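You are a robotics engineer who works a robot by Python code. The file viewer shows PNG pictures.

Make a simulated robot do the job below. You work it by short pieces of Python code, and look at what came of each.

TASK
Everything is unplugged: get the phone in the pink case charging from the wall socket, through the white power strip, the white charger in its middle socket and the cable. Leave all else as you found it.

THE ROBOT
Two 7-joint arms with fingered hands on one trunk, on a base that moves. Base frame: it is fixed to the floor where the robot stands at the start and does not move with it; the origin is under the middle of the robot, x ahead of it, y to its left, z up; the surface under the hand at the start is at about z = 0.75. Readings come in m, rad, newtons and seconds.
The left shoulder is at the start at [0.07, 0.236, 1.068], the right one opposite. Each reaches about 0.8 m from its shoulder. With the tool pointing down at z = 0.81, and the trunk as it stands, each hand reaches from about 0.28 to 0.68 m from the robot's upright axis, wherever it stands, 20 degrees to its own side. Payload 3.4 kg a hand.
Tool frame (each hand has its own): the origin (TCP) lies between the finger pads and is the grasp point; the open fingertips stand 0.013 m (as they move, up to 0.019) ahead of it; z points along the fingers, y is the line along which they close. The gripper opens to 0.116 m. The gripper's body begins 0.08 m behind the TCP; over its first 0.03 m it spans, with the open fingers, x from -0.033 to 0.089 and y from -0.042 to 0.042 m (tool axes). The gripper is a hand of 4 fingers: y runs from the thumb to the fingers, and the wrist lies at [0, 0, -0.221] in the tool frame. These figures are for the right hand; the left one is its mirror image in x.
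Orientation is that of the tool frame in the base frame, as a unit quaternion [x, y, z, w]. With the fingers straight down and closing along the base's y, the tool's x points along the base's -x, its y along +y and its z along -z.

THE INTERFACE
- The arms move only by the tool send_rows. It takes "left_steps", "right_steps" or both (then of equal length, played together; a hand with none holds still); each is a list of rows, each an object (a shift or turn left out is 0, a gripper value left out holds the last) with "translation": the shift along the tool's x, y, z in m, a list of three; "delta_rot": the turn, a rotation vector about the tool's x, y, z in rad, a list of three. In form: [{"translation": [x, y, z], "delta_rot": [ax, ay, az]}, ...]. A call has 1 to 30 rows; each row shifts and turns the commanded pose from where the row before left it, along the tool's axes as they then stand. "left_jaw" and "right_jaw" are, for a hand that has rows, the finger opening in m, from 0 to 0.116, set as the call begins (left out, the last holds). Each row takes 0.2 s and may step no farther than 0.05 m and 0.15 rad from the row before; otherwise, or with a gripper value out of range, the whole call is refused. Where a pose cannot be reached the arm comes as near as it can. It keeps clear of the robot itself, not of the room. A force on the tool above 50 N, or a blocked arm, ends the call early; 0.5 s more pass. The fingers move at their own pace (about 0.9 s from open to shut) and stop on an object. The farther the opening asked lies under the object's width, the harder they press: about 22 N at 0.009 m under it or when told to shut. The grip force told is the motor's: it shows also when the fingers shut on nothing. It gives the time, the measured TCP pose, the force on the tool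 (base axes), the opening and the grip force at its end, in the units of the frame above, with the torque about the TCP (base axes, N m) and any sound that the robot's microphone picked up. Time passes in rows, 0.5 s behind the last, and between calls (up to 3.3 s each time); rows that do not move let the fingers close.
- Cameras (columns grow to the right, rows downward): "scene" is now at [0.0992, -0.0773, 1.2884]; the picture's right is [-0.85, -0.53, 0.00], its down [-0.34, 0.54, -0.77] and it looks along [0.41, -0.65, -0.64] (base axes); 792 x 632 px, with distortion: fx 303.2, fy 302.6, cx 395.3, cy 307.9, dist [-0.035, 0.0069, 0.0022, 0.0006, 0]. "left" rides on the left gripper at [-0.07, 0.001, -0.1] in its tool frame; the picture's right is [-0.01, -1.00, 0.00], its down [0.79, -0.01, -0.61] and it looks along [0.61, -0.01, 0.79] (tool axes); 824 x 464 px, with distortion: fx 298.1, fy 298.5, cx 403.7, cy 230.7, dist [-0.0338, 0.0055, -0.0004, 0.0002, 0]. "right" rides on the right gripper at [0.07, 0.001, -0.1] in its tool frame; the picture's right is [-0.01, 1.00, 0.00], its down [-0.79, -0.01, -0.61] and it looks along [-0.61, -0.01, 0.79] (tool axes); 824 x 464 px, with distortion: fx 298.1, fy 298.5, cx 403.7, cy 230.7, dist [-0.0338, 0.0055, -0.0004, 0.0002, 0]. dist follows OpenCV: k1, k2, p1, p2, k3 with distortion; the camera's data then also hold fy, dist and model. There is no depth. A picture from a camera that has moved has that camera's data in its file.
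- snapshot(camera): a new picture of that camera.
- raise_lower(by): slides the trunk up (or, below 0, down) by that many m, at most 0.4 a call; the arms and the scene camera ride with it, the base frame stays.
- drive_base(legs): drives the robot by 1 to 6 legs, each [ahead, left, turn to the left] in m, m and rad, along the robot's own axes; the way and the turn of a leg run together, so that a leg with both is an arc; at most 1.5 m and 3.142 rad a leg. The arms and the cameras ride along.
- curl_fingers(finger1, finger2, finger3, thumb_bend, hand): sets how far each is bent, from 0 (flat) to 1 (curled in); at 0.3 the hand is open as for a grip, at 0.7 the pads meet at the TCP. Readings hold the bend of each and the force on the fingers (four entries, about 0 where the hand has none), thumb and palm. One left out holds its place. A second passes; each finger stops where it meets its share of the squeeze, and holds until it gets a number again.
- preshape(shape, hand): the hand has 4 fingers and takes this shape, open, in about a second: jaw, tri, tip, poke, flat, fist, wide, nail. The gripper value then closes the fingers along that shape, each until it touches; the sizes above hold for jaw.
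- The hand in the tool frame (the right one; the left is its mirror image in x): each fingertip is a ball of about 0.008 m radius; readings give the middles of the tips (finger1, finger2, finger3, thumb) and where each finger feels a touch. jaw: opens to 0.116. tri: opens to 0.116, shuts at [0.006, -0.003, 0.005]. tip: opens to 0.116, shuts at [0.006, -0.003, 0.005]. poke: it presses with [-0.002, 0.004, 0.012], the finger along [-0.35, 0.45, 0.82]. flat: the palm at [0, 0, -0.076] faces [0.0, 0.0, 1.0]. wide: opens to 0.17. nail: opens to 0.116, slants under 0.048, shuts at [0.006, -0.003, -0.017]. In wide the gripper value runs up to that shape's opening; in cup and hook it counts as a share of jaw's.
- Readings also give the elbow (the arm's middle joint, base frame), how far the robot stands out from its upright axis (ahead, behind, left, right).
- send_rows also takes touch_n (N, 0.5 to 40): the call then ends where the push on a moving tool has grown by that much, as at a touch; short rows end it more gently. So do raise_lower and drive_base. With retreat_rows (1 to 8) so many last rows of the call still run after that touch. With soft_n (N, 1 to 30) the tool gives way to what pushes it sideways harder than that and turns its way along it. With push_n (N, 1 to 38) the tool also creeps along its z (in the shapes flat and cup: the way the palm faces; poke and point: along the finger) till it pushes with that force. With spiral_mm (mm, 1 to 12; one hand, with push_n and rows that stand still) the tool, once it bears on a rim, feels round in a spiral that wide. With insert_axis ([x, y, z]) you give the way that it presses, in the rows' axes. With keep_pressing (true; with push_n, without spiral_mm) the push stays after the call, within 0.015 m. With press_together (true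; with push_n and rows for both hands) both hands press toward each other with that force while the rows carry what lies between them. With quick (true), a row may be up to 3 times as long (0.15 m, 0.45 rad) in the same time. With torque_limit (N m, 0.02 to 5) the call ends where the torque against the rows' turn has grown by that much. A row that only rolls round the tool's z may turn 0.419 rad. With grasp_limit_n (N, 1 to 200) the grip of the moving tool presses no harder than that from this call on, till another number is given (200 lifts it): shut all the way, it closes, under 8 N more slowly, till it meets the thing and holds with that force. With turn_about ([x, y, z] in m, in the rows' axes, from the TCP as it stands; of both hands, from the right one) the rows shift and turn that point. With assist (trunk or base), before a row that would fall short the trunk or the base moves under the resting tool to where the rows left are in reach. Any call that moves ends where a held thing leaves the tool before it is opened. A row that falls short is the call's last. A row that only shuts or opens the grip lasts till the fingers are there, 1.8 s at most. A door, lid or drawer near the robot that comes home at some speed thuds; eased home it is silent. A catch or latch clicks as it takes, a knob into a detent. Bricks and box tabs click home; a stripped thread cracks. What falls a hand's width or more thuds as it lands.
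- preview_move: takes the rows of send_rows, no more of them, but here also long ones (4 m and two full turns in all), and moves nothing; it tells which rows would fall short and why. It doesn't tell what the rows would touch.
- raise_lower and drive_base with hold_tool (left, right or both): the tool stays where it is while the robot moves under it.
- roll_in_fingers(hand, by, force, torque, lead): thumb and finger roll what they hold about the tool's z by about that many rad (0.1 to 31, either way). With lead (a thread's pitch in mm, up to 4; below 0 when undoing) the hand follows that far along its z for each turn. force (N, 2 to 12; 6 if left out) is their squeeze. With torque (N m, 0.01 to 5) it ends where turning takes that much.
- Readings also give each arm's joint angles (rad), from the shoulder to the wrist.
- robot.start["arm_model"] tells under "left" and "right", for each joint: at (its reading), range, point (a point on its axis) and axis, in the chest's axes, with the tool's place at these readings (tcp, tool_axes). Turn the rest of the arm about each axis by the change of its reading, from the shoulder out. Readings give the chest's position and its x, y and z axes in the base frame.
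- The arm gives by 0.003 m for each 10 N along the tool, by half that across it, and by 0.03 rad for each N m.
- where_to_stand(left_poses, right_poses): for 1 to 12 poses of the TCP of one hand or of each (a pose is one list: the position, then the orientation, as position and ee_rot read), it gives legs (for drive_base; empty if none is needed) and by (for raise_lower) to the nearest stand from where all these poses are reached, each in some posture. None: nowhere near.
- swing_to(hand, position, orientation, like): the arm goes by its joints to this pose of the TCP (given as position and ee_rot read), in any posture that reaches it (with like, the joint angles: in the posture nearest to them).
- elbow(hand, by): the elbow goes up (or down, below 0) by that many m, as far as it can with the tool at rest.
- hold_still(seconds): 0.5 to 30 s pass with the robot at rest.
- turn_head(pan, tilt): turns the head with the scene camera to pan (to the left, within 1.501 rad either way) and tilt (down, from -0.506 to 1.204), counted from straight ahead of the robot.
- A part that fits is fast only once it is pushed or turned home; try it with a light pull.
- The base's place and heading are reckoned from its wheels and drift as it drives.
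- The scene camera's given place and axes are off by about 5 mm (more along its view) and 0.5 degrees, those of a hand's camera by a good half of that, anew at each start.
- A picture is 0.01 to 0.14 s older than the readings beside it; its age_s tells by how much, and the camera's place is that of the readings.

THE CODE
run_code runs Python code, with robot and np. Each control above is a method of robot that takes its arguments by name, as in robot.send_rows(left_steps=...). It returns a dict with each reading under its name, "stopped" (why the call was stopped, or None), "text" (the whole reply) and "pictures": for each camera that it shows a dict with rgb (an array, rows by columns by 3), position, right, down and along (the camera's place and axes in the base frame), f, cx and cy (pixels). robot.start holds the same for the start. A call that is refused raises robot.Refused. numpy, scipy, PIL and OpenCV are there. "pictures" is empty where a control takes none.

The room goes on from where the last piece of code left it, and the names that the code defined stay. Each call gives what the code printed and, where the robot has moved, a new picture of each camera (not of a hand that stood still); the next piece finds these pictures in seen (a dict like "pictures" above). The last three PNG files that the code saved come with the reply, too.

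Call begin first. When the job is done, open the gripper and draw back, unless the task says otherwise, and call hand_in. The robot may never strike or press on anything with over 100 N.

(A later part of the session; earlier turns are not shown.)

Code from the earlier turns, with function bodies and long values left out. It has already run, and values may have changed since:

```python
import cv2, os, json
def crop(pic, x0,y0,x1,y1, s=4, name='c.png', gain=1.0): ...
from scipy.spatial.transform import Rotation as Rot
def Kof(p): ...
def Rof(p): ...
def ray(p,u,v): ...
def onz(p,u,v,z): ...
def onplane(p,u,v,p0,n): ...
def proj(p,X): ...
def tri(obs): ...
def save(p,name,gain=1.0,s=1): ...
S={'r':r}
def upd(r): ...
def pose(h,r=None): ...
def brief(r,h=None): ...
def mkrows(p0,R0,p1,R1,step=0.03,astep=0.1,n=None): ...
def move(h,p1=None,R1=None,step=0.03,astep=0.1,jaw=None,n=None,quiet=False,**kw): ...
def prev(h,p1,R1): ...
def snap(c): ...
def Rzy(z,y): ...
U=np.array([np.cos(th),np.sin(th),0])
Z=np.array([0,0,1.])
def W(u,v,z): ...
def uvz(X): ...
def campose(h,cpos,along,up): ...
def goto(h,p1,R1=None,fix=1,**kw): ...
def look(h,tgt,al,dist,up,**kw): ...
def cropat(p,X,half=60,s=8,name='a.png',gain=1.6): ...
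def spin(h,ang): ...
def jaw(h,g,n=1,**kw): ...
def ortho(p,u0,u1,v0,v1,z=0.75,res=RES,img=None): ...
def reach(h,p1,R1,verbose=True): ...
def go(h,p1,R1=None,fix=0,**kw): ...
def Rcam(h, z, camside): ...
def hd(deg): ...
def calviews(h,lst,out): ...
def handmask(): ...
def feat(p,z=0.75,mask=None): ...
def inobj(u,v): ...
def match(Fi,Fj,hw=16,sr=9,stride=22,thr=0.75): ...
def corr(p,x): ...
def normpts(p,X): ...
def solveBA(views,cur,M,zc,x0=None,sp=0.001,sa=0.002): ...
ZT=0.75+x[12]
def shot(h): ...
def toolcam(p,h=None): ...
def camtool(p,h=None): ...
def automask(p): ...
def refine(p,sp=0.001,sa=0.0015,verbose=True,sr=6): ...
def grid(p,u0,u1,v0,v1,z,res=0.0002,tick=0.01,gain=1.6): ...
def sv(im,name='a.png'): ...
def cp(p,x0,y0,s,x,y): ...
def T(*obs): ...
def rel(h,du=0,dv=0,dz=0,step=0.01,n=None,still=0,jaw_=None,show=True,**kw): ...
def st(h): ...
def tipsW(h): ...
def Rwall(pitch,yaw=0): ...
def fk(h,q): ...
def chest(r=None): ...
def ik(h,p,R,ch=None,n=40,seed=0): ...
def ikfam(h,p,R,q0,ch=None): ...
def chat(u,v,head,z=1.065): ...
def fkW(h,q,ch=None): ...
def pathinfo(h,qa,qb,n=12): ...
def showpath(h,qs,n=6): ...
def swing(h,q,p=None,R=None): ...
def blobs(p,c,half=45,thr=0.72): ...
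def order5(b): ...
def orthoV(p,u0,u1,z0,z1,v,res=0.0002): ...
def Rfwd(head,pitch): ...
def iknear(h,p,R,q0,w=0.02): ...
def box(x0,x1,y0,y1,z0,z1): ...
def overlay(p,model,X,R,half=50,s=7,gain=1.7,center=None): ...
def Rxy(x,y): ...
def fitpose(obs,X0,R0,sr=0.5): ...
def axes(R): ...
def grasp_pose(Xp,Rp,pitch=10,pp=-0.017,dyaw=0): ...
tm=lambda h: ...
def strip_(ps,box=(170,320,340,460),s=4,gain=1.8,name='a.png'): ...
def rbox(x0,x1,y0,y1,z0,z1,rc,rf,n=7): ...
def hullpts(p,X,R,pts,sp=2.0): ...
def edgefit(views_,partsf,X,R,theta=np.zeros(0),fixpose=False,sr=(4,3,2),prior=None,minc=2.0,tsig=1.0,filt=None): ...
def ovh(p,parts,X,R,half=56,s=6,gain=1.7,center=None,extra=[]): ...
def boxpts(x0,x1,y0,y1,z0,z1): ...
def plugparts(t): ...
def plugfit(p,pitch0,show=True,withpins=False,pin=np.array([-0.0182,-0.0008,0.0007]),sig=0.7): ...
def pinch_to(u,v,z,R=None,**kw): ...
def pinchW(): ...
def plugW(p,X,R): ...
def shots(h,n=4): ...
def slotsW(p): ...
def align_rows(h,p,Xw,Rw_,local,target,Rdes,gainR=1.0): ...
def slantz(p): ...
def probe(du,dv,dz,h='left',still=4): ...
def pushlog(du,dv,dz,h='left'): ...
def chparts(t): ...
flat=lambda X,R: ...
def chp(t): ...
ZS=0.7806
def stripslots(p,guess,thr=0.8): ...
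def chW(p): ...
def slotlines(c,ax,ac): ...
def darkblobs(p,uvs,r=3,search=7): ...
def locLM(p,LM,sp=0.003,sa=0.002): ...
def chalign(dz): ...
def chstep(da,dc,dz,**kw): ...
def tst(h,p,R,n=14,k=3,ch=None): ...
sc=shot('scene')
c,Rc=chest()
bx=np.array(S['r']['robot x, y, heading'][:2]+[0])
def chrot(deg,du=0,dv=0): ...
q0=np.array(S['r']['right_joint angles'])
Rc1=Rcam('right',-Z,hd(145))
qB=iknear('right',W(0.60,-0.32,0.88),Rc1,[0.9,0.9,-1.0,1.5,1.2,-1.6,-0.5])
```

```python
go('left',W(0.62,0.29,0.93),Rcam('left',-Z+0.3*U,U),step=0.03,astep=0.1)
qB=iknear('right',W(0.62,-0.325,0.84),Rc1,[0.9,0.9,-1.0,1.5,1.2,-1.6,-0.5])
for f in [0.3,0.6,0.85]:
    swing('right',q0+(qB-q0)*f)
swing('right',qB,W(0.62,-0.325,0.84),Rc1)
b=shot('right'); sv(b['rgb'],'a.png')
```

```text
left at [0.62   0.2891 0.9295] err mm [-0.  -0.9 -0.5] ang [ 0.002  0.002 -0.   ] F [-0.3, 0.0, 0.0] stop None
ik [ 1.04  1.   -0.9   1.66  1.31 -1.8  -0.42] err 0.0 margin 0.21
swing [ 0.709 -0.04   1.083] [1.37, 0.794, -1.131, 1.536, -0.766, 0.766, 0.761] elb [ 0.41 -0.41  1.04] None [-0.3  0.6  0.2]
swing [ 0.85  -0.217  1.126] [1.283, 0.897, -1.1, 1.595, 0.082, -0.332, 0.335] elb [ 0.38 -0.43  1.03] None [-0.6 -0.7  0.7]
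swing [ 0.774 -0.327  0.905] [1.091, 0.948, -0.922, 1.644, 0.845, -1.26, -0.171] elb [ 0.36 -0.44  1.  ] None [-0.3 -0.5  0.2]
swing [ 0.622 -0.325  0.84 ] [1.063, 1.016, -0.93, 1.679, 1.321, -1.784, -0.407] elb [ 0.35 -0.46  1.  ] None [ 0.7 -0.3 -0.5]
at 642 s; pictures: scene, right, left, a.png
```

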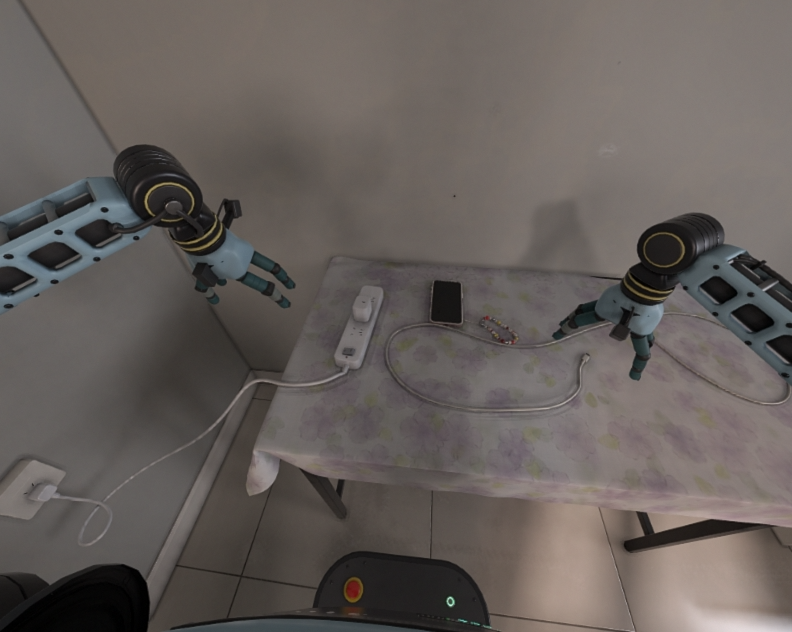

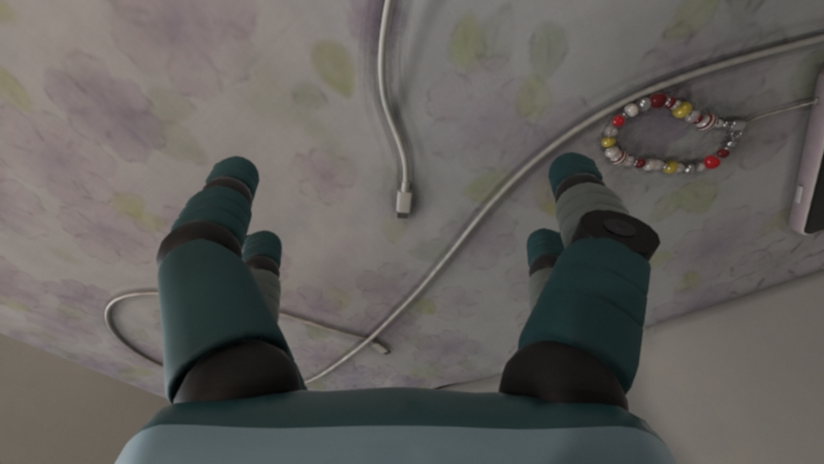

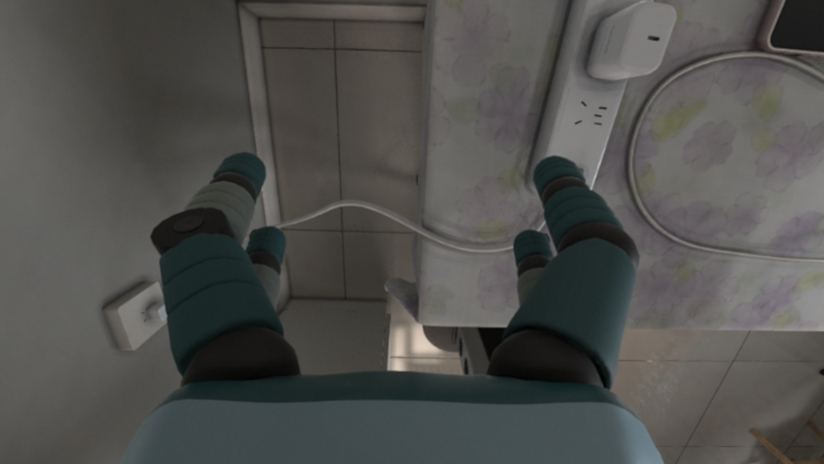

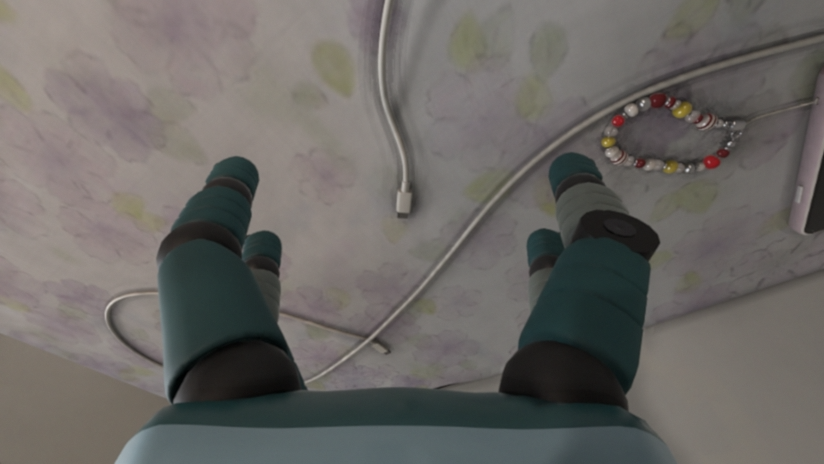

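```python
Pc=onz(b,403.5,202,ZT+0.004); print(uvz(Pc))
d=hd(-35); n=hd(55)
VV=[]
for off,zz in [(0,0.785),(0.05,0.785),(-0.045,0.785)]:
    p=Pc-0.012*d+off*n; p[2]=zz
    go('right',p,Rc1,step=0.015)
    VV.append(shots('right',3))
ims=[]
for v in VV:
    x,y=proj(v,Pc); x=int(x);y=int(y)
    ims.append(np.clip(cv2.resize(v['rgb'][y-55:y+45,x-35:x+35],None,fx=7,fy=7,interpolation=cv2.INTER_CUBIC)*1.7,0,255).astype(np.uint8)); print(x-35,y-55)
sv(np.hstack(ims),'a.png')
```

```text
[ 0.6579 -0.3524  0.7554]
right at [ 0.646  -0.3459  0.7846] err mm [-2.  -0.3 -0.4] ang [ 0.006  0.008 -0.005] F [0.0, 0.6, -0.3] stop None
right at [ 0.6767 -0.3037  0.7841] err mm [-0.   0.9 -0.9] ang [-0.004  0.002  0.004] F [0.7, -0.2, -0.5] stop None
right at [ 0.6216 -0.3826  0.7871] err mm [-0.6 -0.2  2.1] ang [-0.004 -0.     0.004] F [0.2, 0.7, -0.2] stop None
372 150
272 147
453 142
at 647 s; pictures: scene, right, a.png
```

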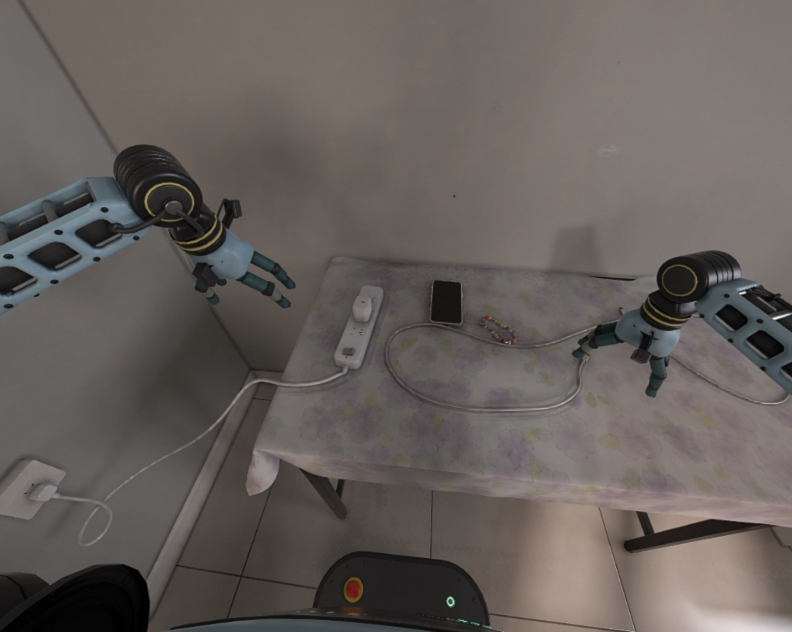

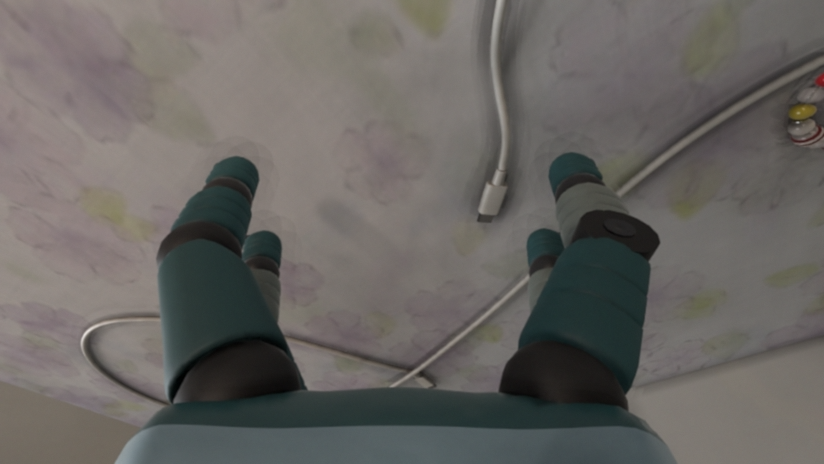

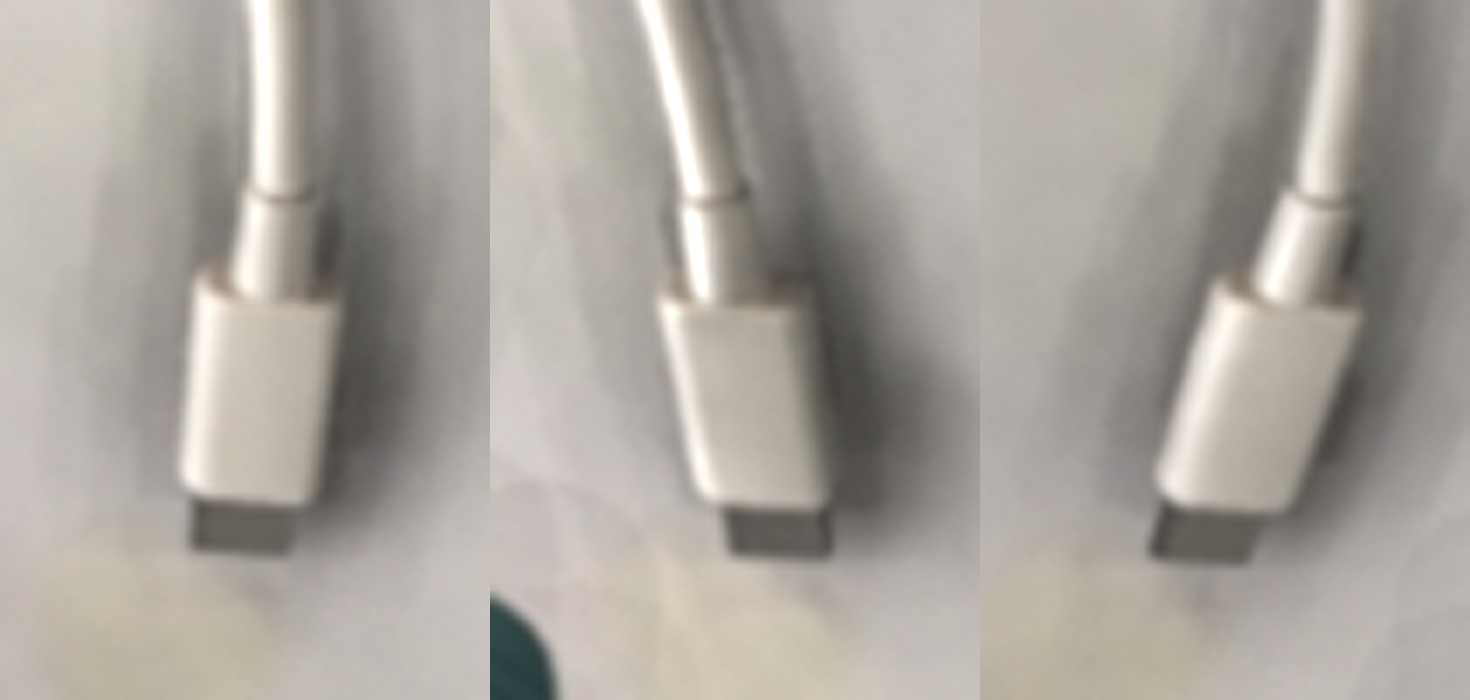

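```python
VR=[refine(v) for v in VV]
off=[(372,150),(272,147),(453,142)]
pts={'tip':[(240,551),(289,557),(220,562)],'front':[(248,500),(275,506),(248,510)],'back':[(268,300),(240,303),(315,308)],'strain':[(280,200),(225,202),(340,205)]}
PX={}
for k,v in pts.items():
    print(k,end=' '); PX[k]=T(*[cp(VR[i],off[i][0],off[i][1],7,*v[i]) for i in range(3)])
dd=uvz(PX['front']-PX['strain']); print(np.degrees(np.arctan2(dd[1],dd[0])))
dd=uvz(PX['tip']-PX['back']); print(np.degrees(np.arctan2(dd[1],dd[0])))
```

```text
refine n 51 shift [-1.1 -0.5 -0.   0.8  2.4 -1. ] med 0.12
refine n 53 shift [-0.7 -1.1 -1.1  0.4  0.2 -1. ] med 0.11
refine n 70 shift [-1.7 -1.5 -0.4 -0.8  0.4 -0.4] med 0.1
tip [ 669.4 -362.3  753.8] [(np.float64(0.1), np.float64(0.2)), (np.float64(-0.1), np.float64(-0.2)), (np.float64(-0.1), np.float64(0.0))]
front [ 664.5 -358.   756. ] [(np.float64(0.3), np.float64(0.2)), (np.float64(-0.1), np.float64(-0.3)), (np.float64(-0.2), np.float64(0.0))]
back [ 650.2 -346.2  757.5] [(np.float64(0.5), np.float64(0.1)), (np.float64(-0.3), np.float64(-0.0)), (np.float64(-0.3), np.float64(-0.1))]
strain [ 644.2 -341.2  757.2] [(np.float64(0.1), np.float64(-0.0)), (np.float64(-0.1), np.float64(-0.1)), (np.float64(-0.1), np.float64(0.1))]
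-39.56512309680706
-40.046192797737106
at 647 s; pictures: none, as the robot has not moved
```

```python
d=hd(-40); Rp=Rcam('right',-Z,-d)
G=PX['front']-0.012*d
upd(robot.preshape(shape='nail',hand='right')); jaw('right',0.022,n=5)
tgt=G-Rp.apply([-0.019,0,0])+np.array([0.0011,0.001,0]); tgt[2]=0.765
go('right',tgt+0.015*Z,Rp,step=0.015); go('right',tgt,Rp,step=0.005,fix=1)
print(np.round(np.array(S['r']['right_fingertips'])*1000,1)); print(tipsW('right'), np.round(uvz(G)*1000,1))
b=shots('right',3); br=refine(b); pt,Rt=camtool(br); print(np.round(uvz(pt+Rt.apply([-0.019,0,0])-G)*1000,1))
crop(b,320,110,500,290,5,'a.png',1.7)
```

```text
right at [ 0.6413 -0.3381  0.7797] err mm [-0.2 -1.3 -0.3] ang [ 0.002 -0.001 -0.001] F [0.1, 0.0, 0.7] stop None
right at [ 0.6421 -0.3372  0.7645] err mm [ 0.6 -0.3 -0.5] ang [ 0.003  0.001 -0.003] F [-0.8, -0.4, -0.1] stop None
[[ 18.3  18.8 -18.2]
 [-18.8  19.6 -18.5]
 [-19.4 -19.6 -17.7]
 [ 18.8 -18.7 -16.8]]
[[ 640.1 -311.   782.7]
 [ 669.1 -334.1  782.9]
 [ 644.5 -364.6  782.2]
 [ 615.7 -339.5  781.4]] [ 655.3 -350.3  756. ]
refine n 17 shift [-2.  -0.3  0.5  0.6 -0.4  0.6] med 0.03
[0.3 0.1 9.1]
at 653 s; pictures: scene, right, a.png
```

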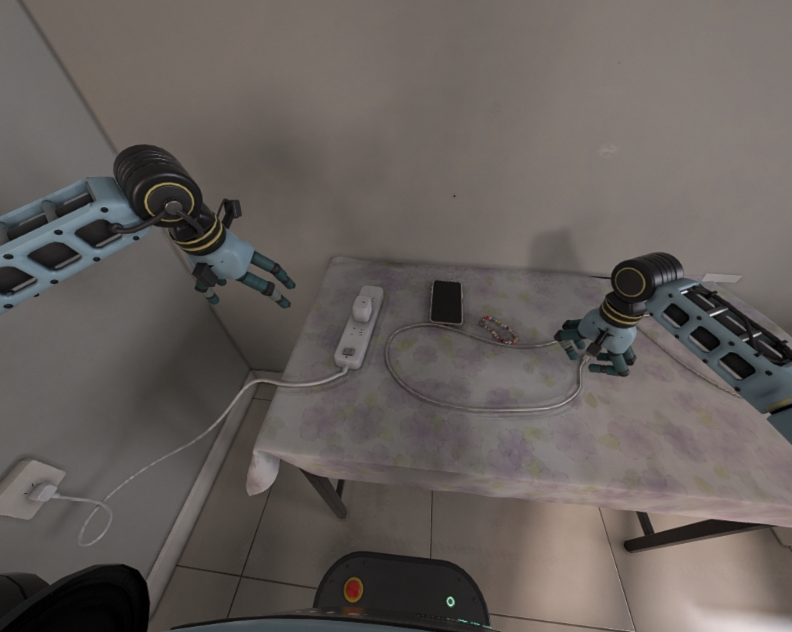

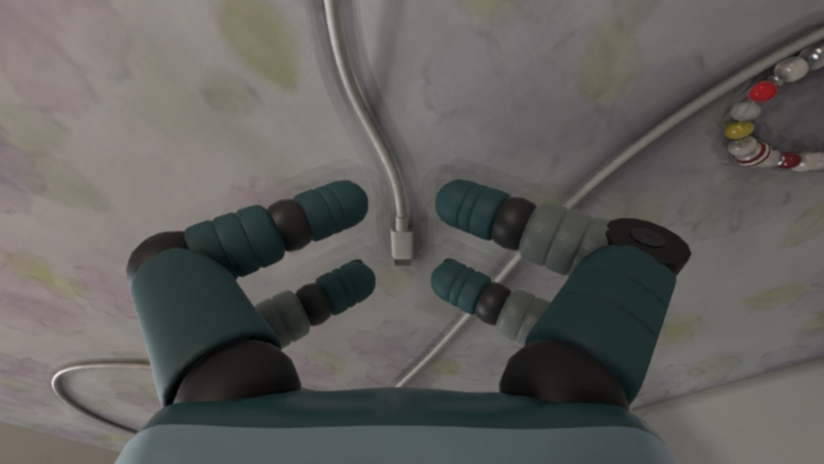

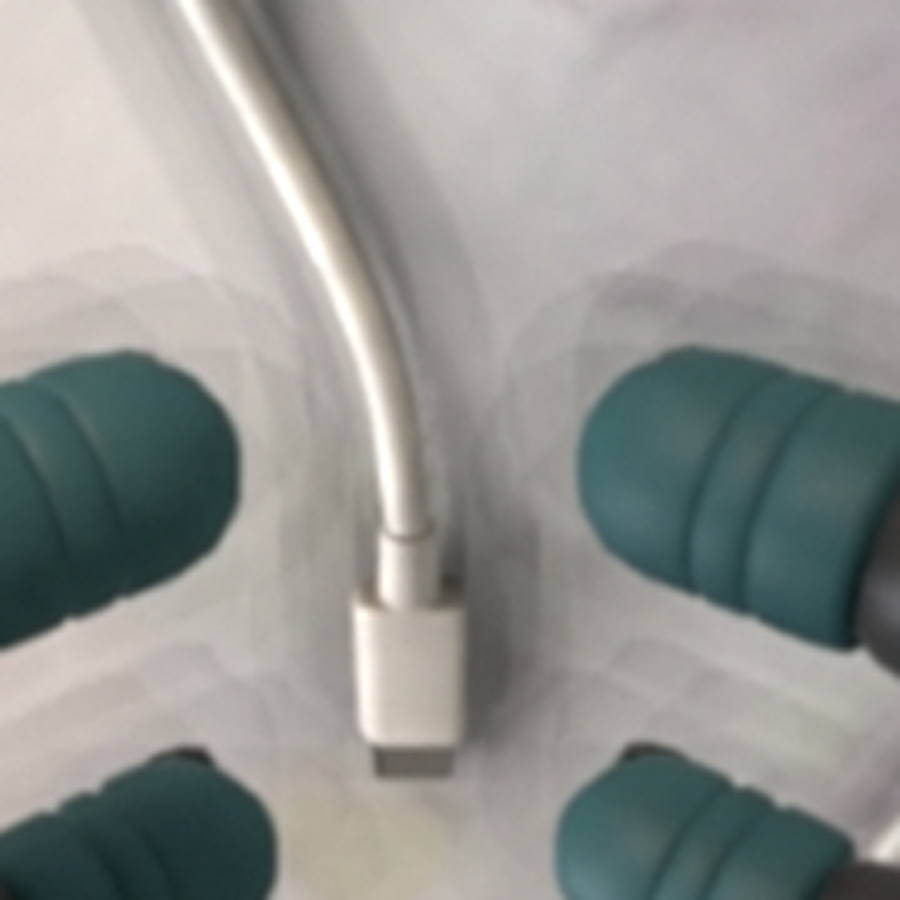

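```python
p,R=pose('right')
rel('right',0,0,0.747-p[2],step=0.004,touch_n=4)
upd(robot.send_rows(right_steps=[{}]*10,push_n=3)); st('right')
b0=shots('right',2)
upd(robot.send_rows(right_steps=[{}]*8,right_jaw=0.0,push_n=3,grasp_limit_n=5)); st('right')
b1=shots('right',2)
rel('right',0,0,0.012,step=0.004,still=1)
b2=shots('right',2)
strip_([b0,b1,b2],box=(160,330,340,470),s=4,gain=1.8)
print(np.round(np.array(S['r']['right_fingertips'])*1000,1))
```

```text
right uvz=[ 642.7 -336.3  747.7] F=[ 0.6 -0.6  0.9] T=[0.   0.02 0.03] gap=0.0224 gf=0.1 ff=[0.0, 0.0, 0.0, 0.0, 0.0, 0.0] stop=None
right uvz=[ 641.7 -335.9  742.5] F=[ 0.1 -0.1  1.4] T=[0.04 0.   0.03] gap=0.0221 gf=0.0 ff=[0.0, 0.1, 0.0, 0.0, 0.1, 0.0] stop=None
right uvz=[ 641.5 -335.8  742.8] F=[ 0.3 -0.1  3.6] T=[-0.04 -0.04  0.02] gap=0.0 gf=4.8 ff=[0.0, 5.0, 4.7, 0.0, 0.1, 0.0] stop=None
     right_touch : [None, [-0.0165, 0.0054, -0.0114], [-0.0195, -0.0039, -0.012], None]
right uvz=[ 642.2 -335.9  753.8] F=[ 0.2  0.1 -0.1] T=[-0.    0.01  0.02] gap=0.0 gf=4.3 ff=[0.0, 4.4, 4.3, 0.0, 0.1, 0.0] stop=None
     right_touch : [None, [-0.0181, 0.005, -0.0104], [-0.0212, -0.0042, -0.0109], None]
[[ 18.9   8.3 -17. ]
 [-18.7   9.1 -17.7]
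 [-19.1  -8.3 -18.5]
 [ 19.   -5.7 -16.6]]
at 660 s; pictures: scene, right, a.png
```

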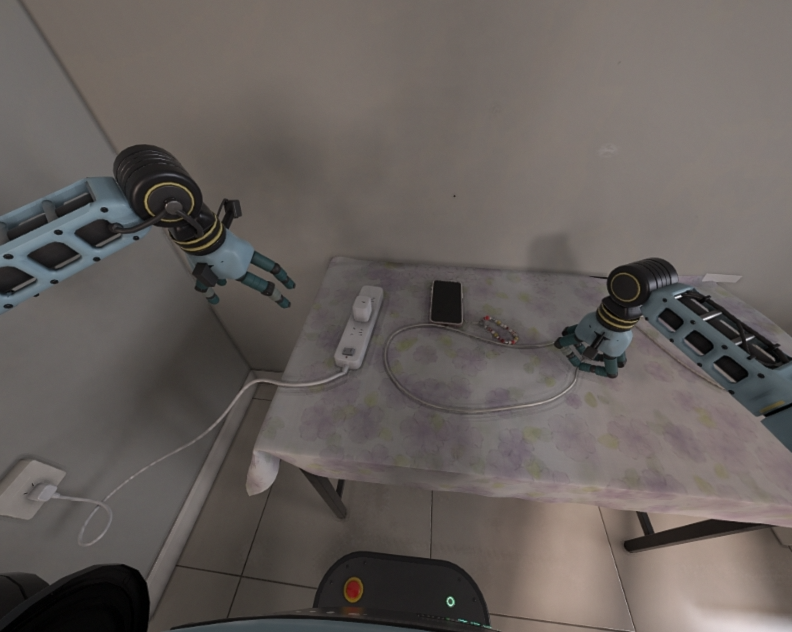

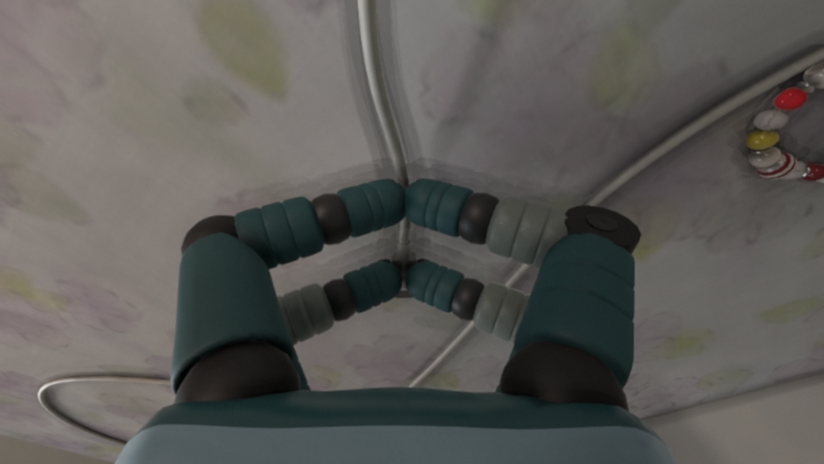

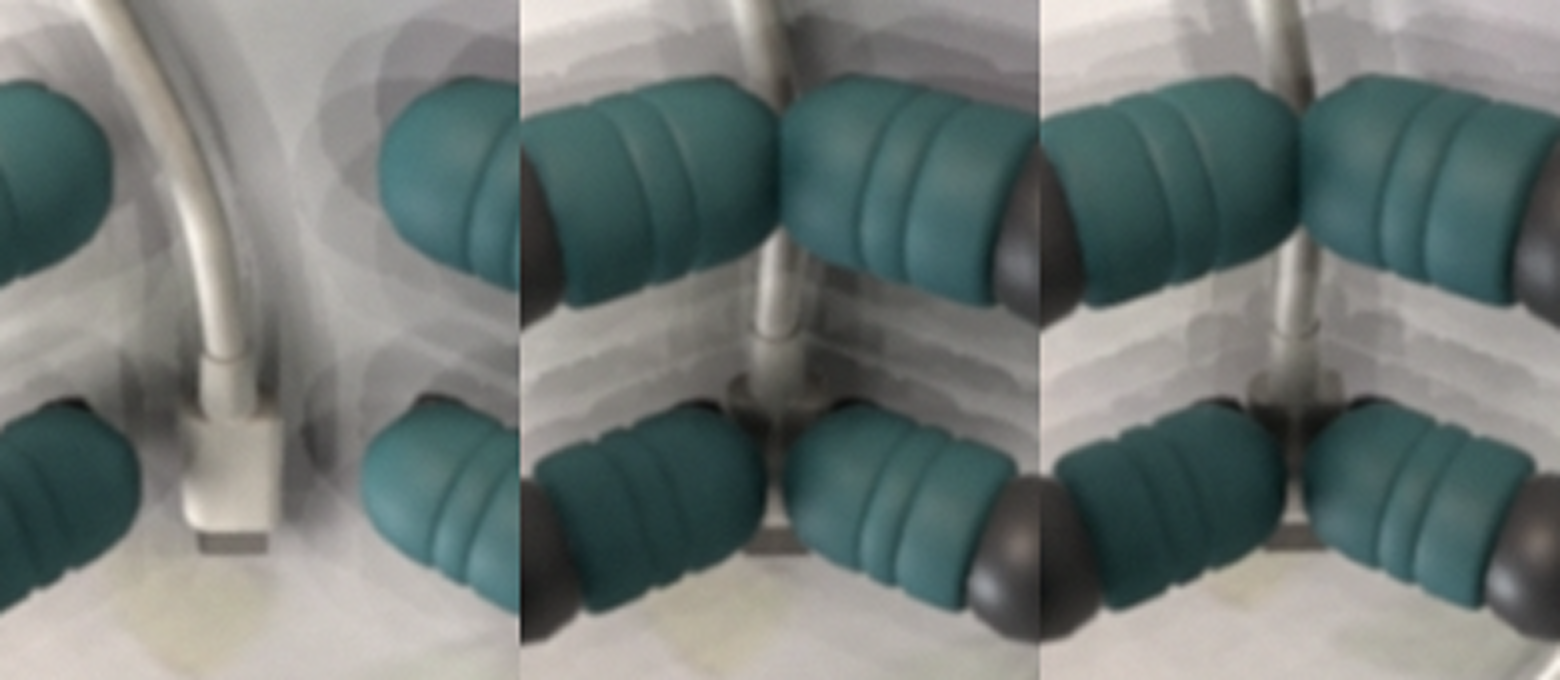

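```python
jaw('right',0.0,n=4,grasp_limit_n=11); st('right'); b0=shots('right',2)
jaw('right',0.0,n=4,grasp_limit_n=20); st('right'); b1=shots('right',2)
rel('right',0,0,0.04,step=0.008); rel('right',-0.02,0.04,0.08,step=0.015,still=1); b2=shots('right',2)
strip_([b0,b1,b2],box=(160,330,340,470),s=4,gain=1.8)
```

```text
right uvz=[ 642.1 -336.   753.7] F=[ 0.1  0.  -0.1] T=[0.01 0.01 0.03] gap=0.0 gf=11.4 ff=[0.0, 8.2, 8.7, 0.1, 0.1, 0.1] stop=None
     right_touch : [None, [-0.0193, 0.005, -0.0098], [-0.0209, -0.0043, -0.01], None]
right uvz=[ 642.1 -336.   753.6] F=[-0.1  0.3 -0.3] T=[0.01 0.   0.01] gap=0.0 gf=20.4 ff=[0.0, 16.3, 17.1, 0.1, 0.0, 0.0] stop=None
     right_touch : [None, [-0.0192, 0.0045, -0.0099], [-0.0197, -0.0047, -0.01], None]
right uvz=[ 641.5 -335.   793.8] F=[ 0.1  0.8 -0.1] T=[-0.01 -0.   -0.02] gap=0.0 gf=20.4 ff=[0.1, 16.8, 17.7, 0.1, 0.1, 0.0] stop=None
     right_touch : [None, [-0.0201, 0.0055, -0.0105], [-0.0197, -0.0049, -0.0097], None]
right uvz=[ 621.8 -294.7  875.8] F=[ 0.3 -0.3 -0.4] T=[-0.01  0.03  0.  ] gap=0.0 gf=20.0 ff=[0.0, 17.5, 18.4, 0.0, 0.0, 0.1] stop=None
     right_touch : [None, [-0.0194, 0.0052, -0.0091], [-0.0205, -0.0051, -0.0103], None]
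at 666 s; pictures: scene, right, a.png
```

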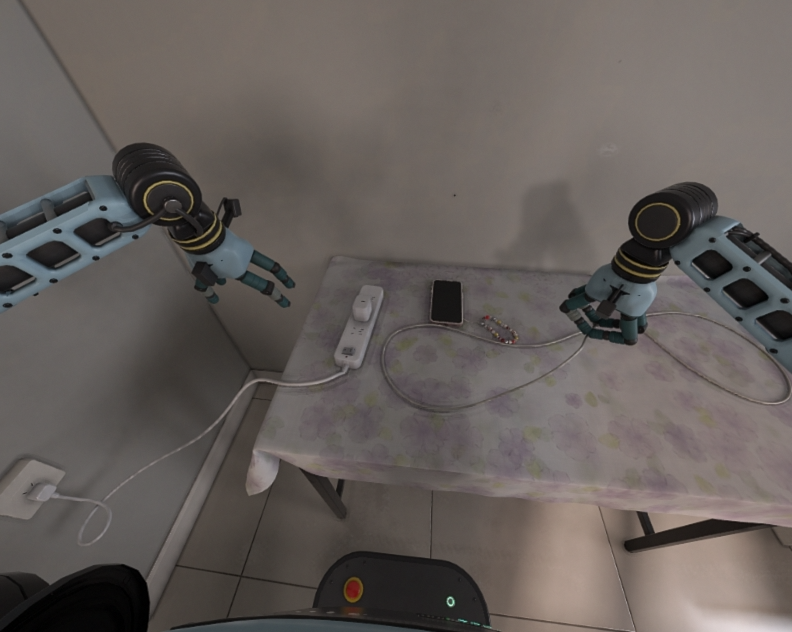

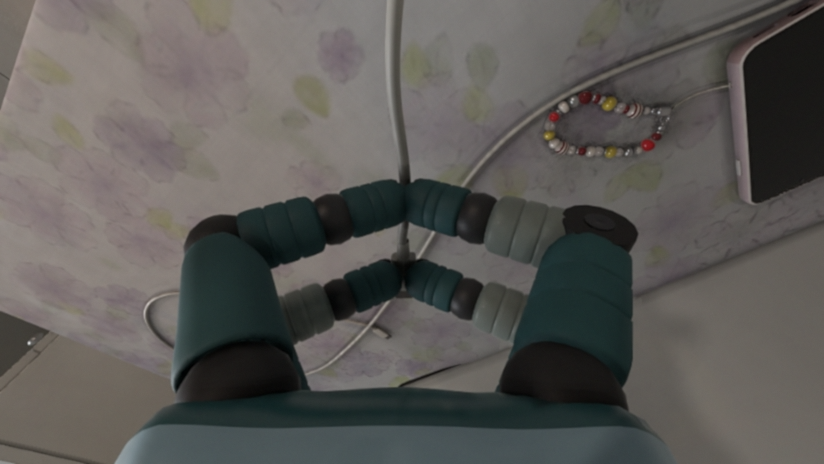

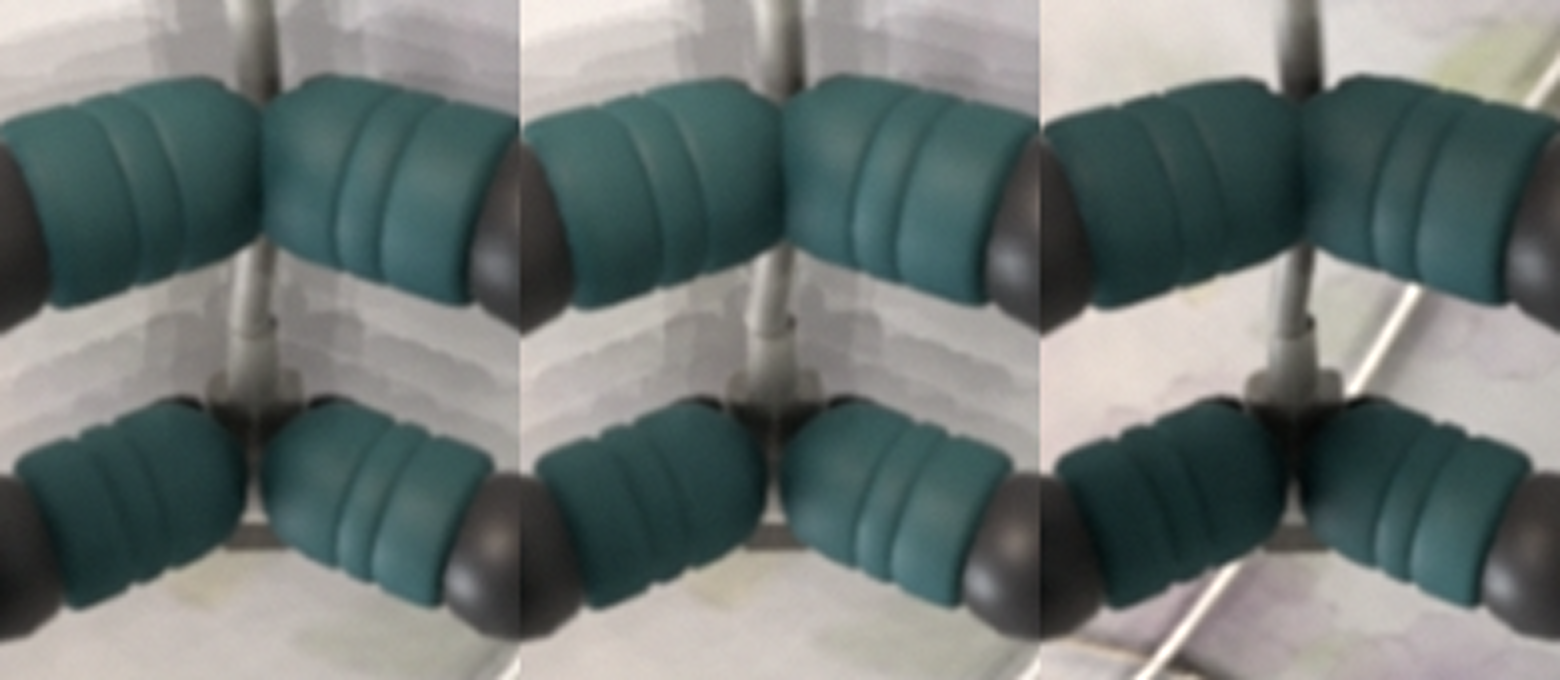

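```python
rel('right',0,0,0.04,step=0.015,show=False)
r=upd(robot.drive_base(legs=[[0,0,0.262]])); print(r['robot x, y, heading'],r['stopped']); st('right'); st('left')
q0=np.array(S['r']['right_joint angles']); print(q0)
P1=W(0.72,0.03,0.98); R1=Rcam('right',hd(5),Z)
q1=iknear('right',P1,R1,[0.9,0.1,-1.4,1.4,2.5,1.6,0.1])
showpath('right',[q0,q1],n=8)
```

```text
[0.1219, -0.0325, -0.012] None
right uvz=[ 681.7 -160.3  913.8] F=[-0.4 -0.6 -0.8] T=[ 0.04  0.01 -0.02] gap=0.0 gf=20.0 ff=[0.0, 17.7, 18.3, 0.1, 0.0, 0.1] stop=None
     right_touch : [None, [-0.0198, 0.0052, -0.0103], [-0.0202, -0.0051, -0.0095], None]
left uvz=[528.9 404.2 930.2] F=[-0.1 -1.5  0.6] T=[-0.01  0.01  0.01] gap=0.1101 gf=0.0 ff=[0.1, 0.0, 0.0, 0.1, 0.1, 0.0] stop=None
[ 1.356  0.96  -1.072  1.656  1.468 -1.902 -0.227]
ik [ 0.99  0.63 -1.28  2.09  2.71  1.53 -0.16] err 0.0 margin 0.15
[ 0.68 -0.16  0.92] z [-0. -0. -1.] cam [-0.9   0.43 -0.  ] elb [ 0.48 -0.37  1.04] wr [ 0.68 -0.16  1.14]
[ 0.68 -0.02  0.91] z [ 0.05  0.45 -0.89] cam [-0.95  0.31  0.1 ] elb [ 0.48 -0.36  1.03] wr [ 0.66 -0.12  1.11]
[0.66 0.09 0.95] z [ 0.05  0.82 -0.57] cam [-0.95  0.22  0.24] elb [ 0.49 -0.35  1.02] wr [ 0.65 -0.09  1.08]
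[0.65 0.15 1.02] z [ 0.1   0.98 -0.16] cam [-0.89  0.16  0.42] elb [ 0.49 -0.33  1.  ] wr [ 0.62 -0.06  1.05]
[0.66 0.17 1.07] z [0.29 0.93 0.2 ] cam [-0.78  0.11  0.62] elb [ 0.49 -0.32  0.99] wr [ 0.6  -0.04  1.03]
[0.7  0.14 1.09] z [0.59 0.73 0.36] cam [-0.58  0.06  0.81] elb [ 0.49 -0.31  0.97] wr [ 0.57 -0.02  1.01]
[0.72 0.09 1.05] z [0.86 0.43 0.27] cam [-0.31  0.02  0.95] elb [ 0.49 -0.3   0.96] wr [ 0.53 -0.    0.99]
[0.72 0.03 0.98] z [1.   0.09 0.  ] cam [-0. -0.  1.] elb [ 0.49 -0.29  0.94] wr [0.5  0.01 0.98]
rot 3.353550826166667
at 669 s; pictures: scene, right, left
```

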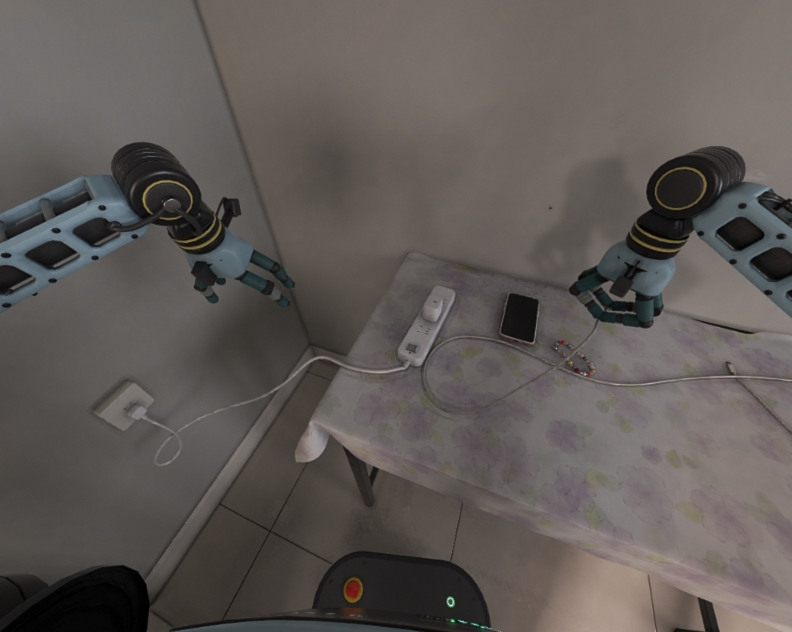

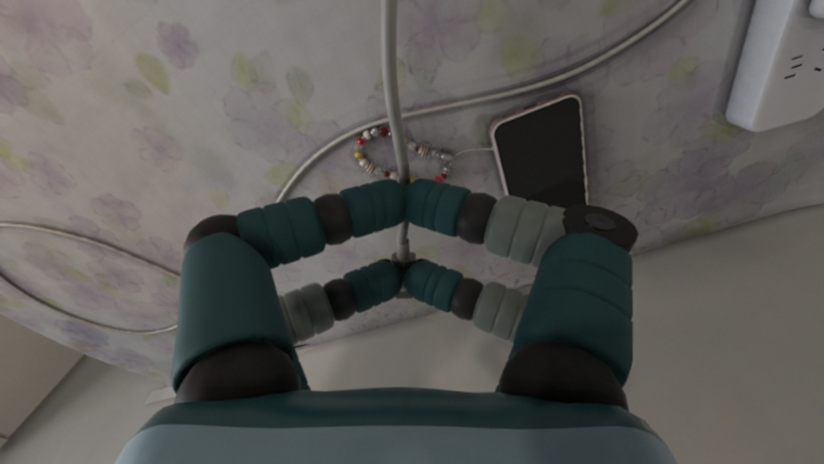

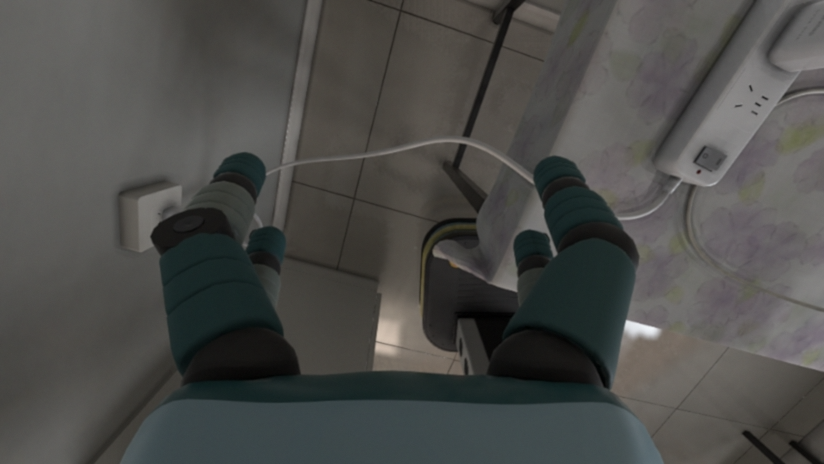

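```python
P1=W(0.74,0.04,0.98); q1=iknear('right',P1,R1,[0.9,0.1,-1.4,1.4,2.5,1.6,0.1])
for f in [0.2,0.4,0.55]:
    swing('right',q0+(q1-q0)*f)
st('right'); print(S['r']['right_finger forces'])
```

```text
ik [ 1.01  0.59 -1.27  2.    2.73  1.48 -0.15] err 0.0 margin 0.14
swing [0.673 0.025 0.924] [1.332, 0.89, -1.15, 1.731, 1.737, -1.222, -0.199] elb [ 0.49 -0.35  1.03] None [-0.1  0.1  0.6]
swing [0.657 0.143 1.002] [1.356, 0.841, -1.321, 1.794, 2.107, -0.475, -0.267] elb [ 0.5  -0.34  1.03] None [ 0.8  0.  -0.5]
swing [0.67  0.169 1.067] [1.192, 0.763, -1.208, 1.855, 2.161, -0.03, -0.171] elb [ 0.49 -0.32  0.99] None [0.2 0.1 0.2]
right uvz=[ 670.   169.1 1067.1] F=[0.2 0.1 0.2] T=[ 0.   -0.01 -0.01] gap=0.0 gf=19.8 ff=[0.1, 18.8, 18.5, 0.0, 0.1, 0.0] stop=None
     right_touch : [None, [-0.0193, 0.0051, -0.0096], [-0.018, -0.0041, -0.0094], None]
[0.1, 18.8, 18.5, 0.0, 0.1, 0.0]
at 673 s; pictures: scene, right
```

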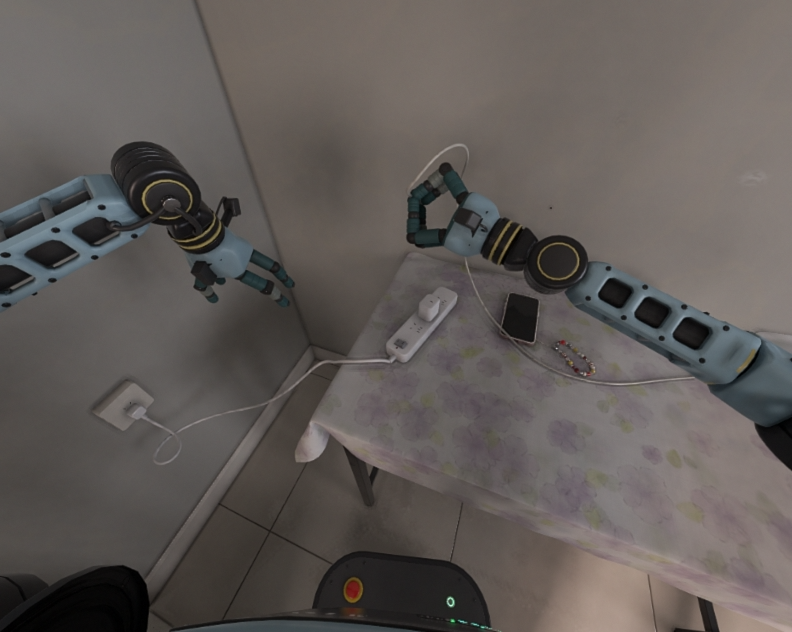

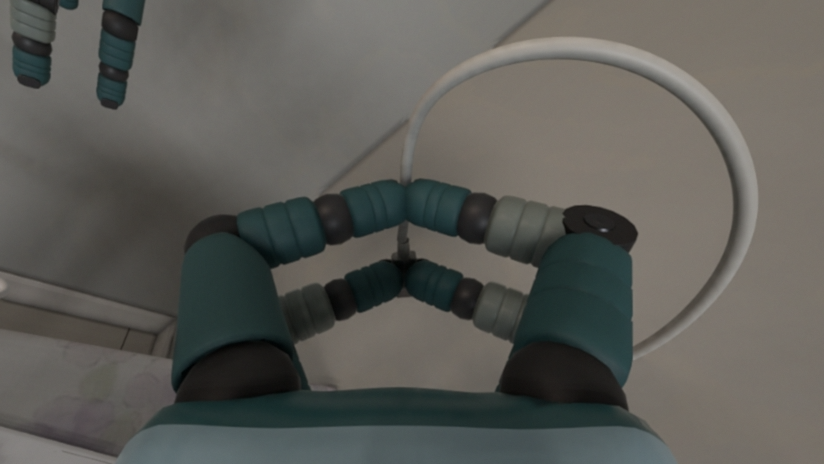

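```python
for f in [0.7,0.85]:
    swing('right',q0+(q1-q0)*f)
swing('right',q1,P1,R1); st('right')
sc=shot('scene'); sv(np.hstack([grid(sc,0.55,0.9,-0.15,0.28,ZS,res=0.0005,tick=0.05)]),'a.png')
```

```text
swing [0.708 0.149 1.09 ] [1.15, 0.712, -1.248, 1.909, 2.358, 0.48, -0.162] elb [ 0.49 -0.31  0.98] None [0.  0.3 0.2]
swing [0.741 0.101 1.054] [1.023, 0.632, -1.196, 1.96, 2.532, 0.96, -0.206] elb [ 0.49 -0.29  0.95] None [ 0.5  0.  -0.1]
swing [0.74  0.041 0.98 ] [1.091, 0.604, -1.351, 2.005, 2.759, 1.508, -0.101] elb [ 0.5  -0.28  0.96] None [ 0.  -0.4 -0.1]
right uvz=[740.   40.9 979.9] F=[ 0.  -0.4 -0.1] T=[0.01 0.04 0.03] gap=0.0 gf=19.9 ff=[0.0, 0.1, 0.2, 0.0, 0.1, 0.1] stop=None
at 679 s; pictures: scene, right, a.png
```

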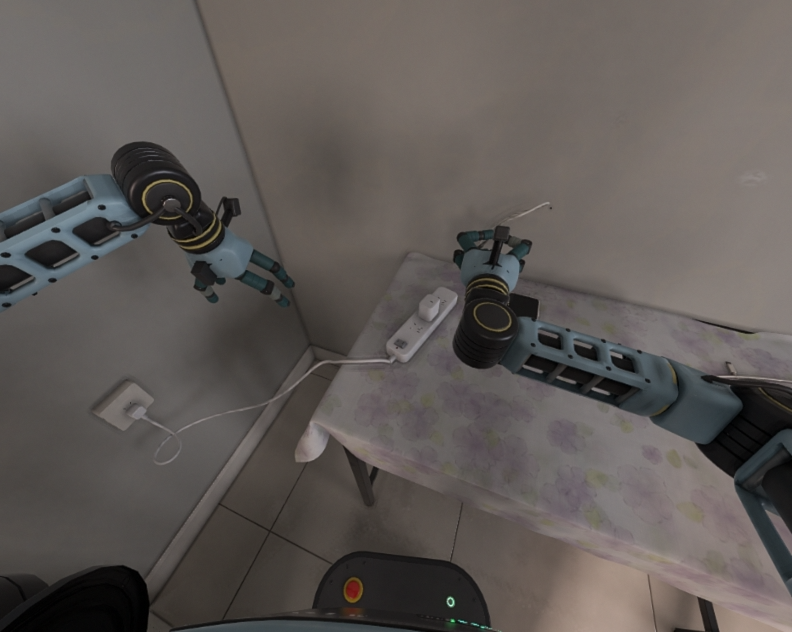

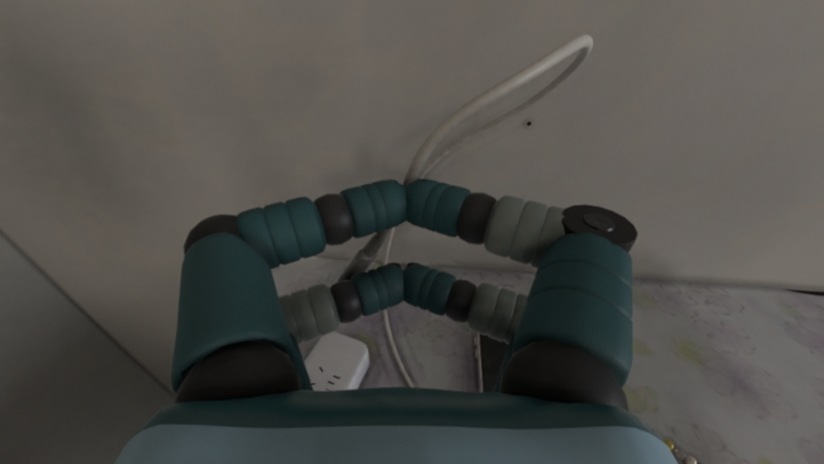

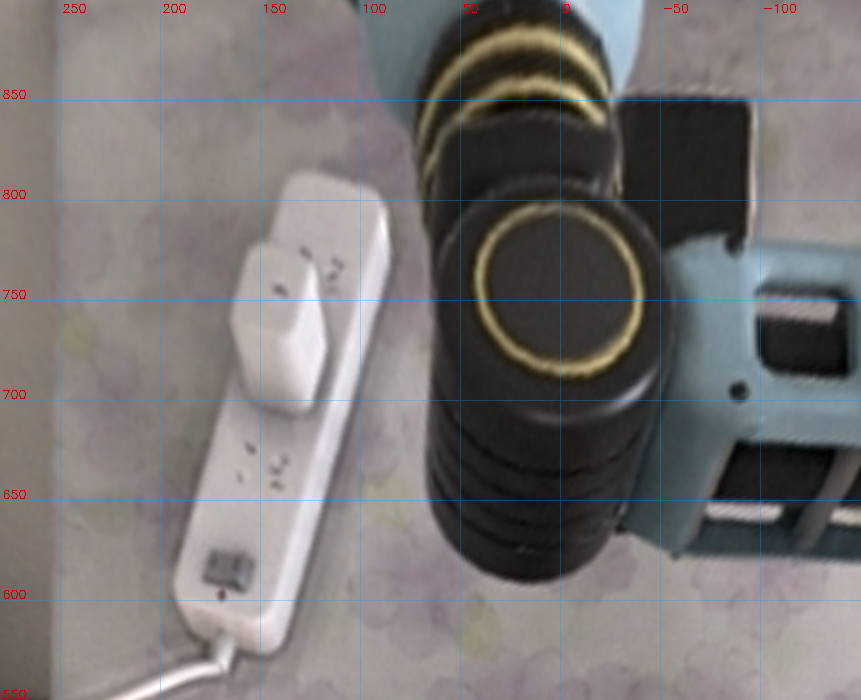

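```python
b=shots('right',3); crop(b,300,130,500,330,5,'a.png',1.8)
print(np.round(np.array(S['r']['right_fingertips'])*1000,1))
```

```text
[[ 19.1   7.4 -17.6]
 [-18.7   5.2 -20.4]
 [-19.8  -5.3 -19.3]
 [ 18.6  -4.5 -17.8]]
at 679 s; pictures: a.png
```

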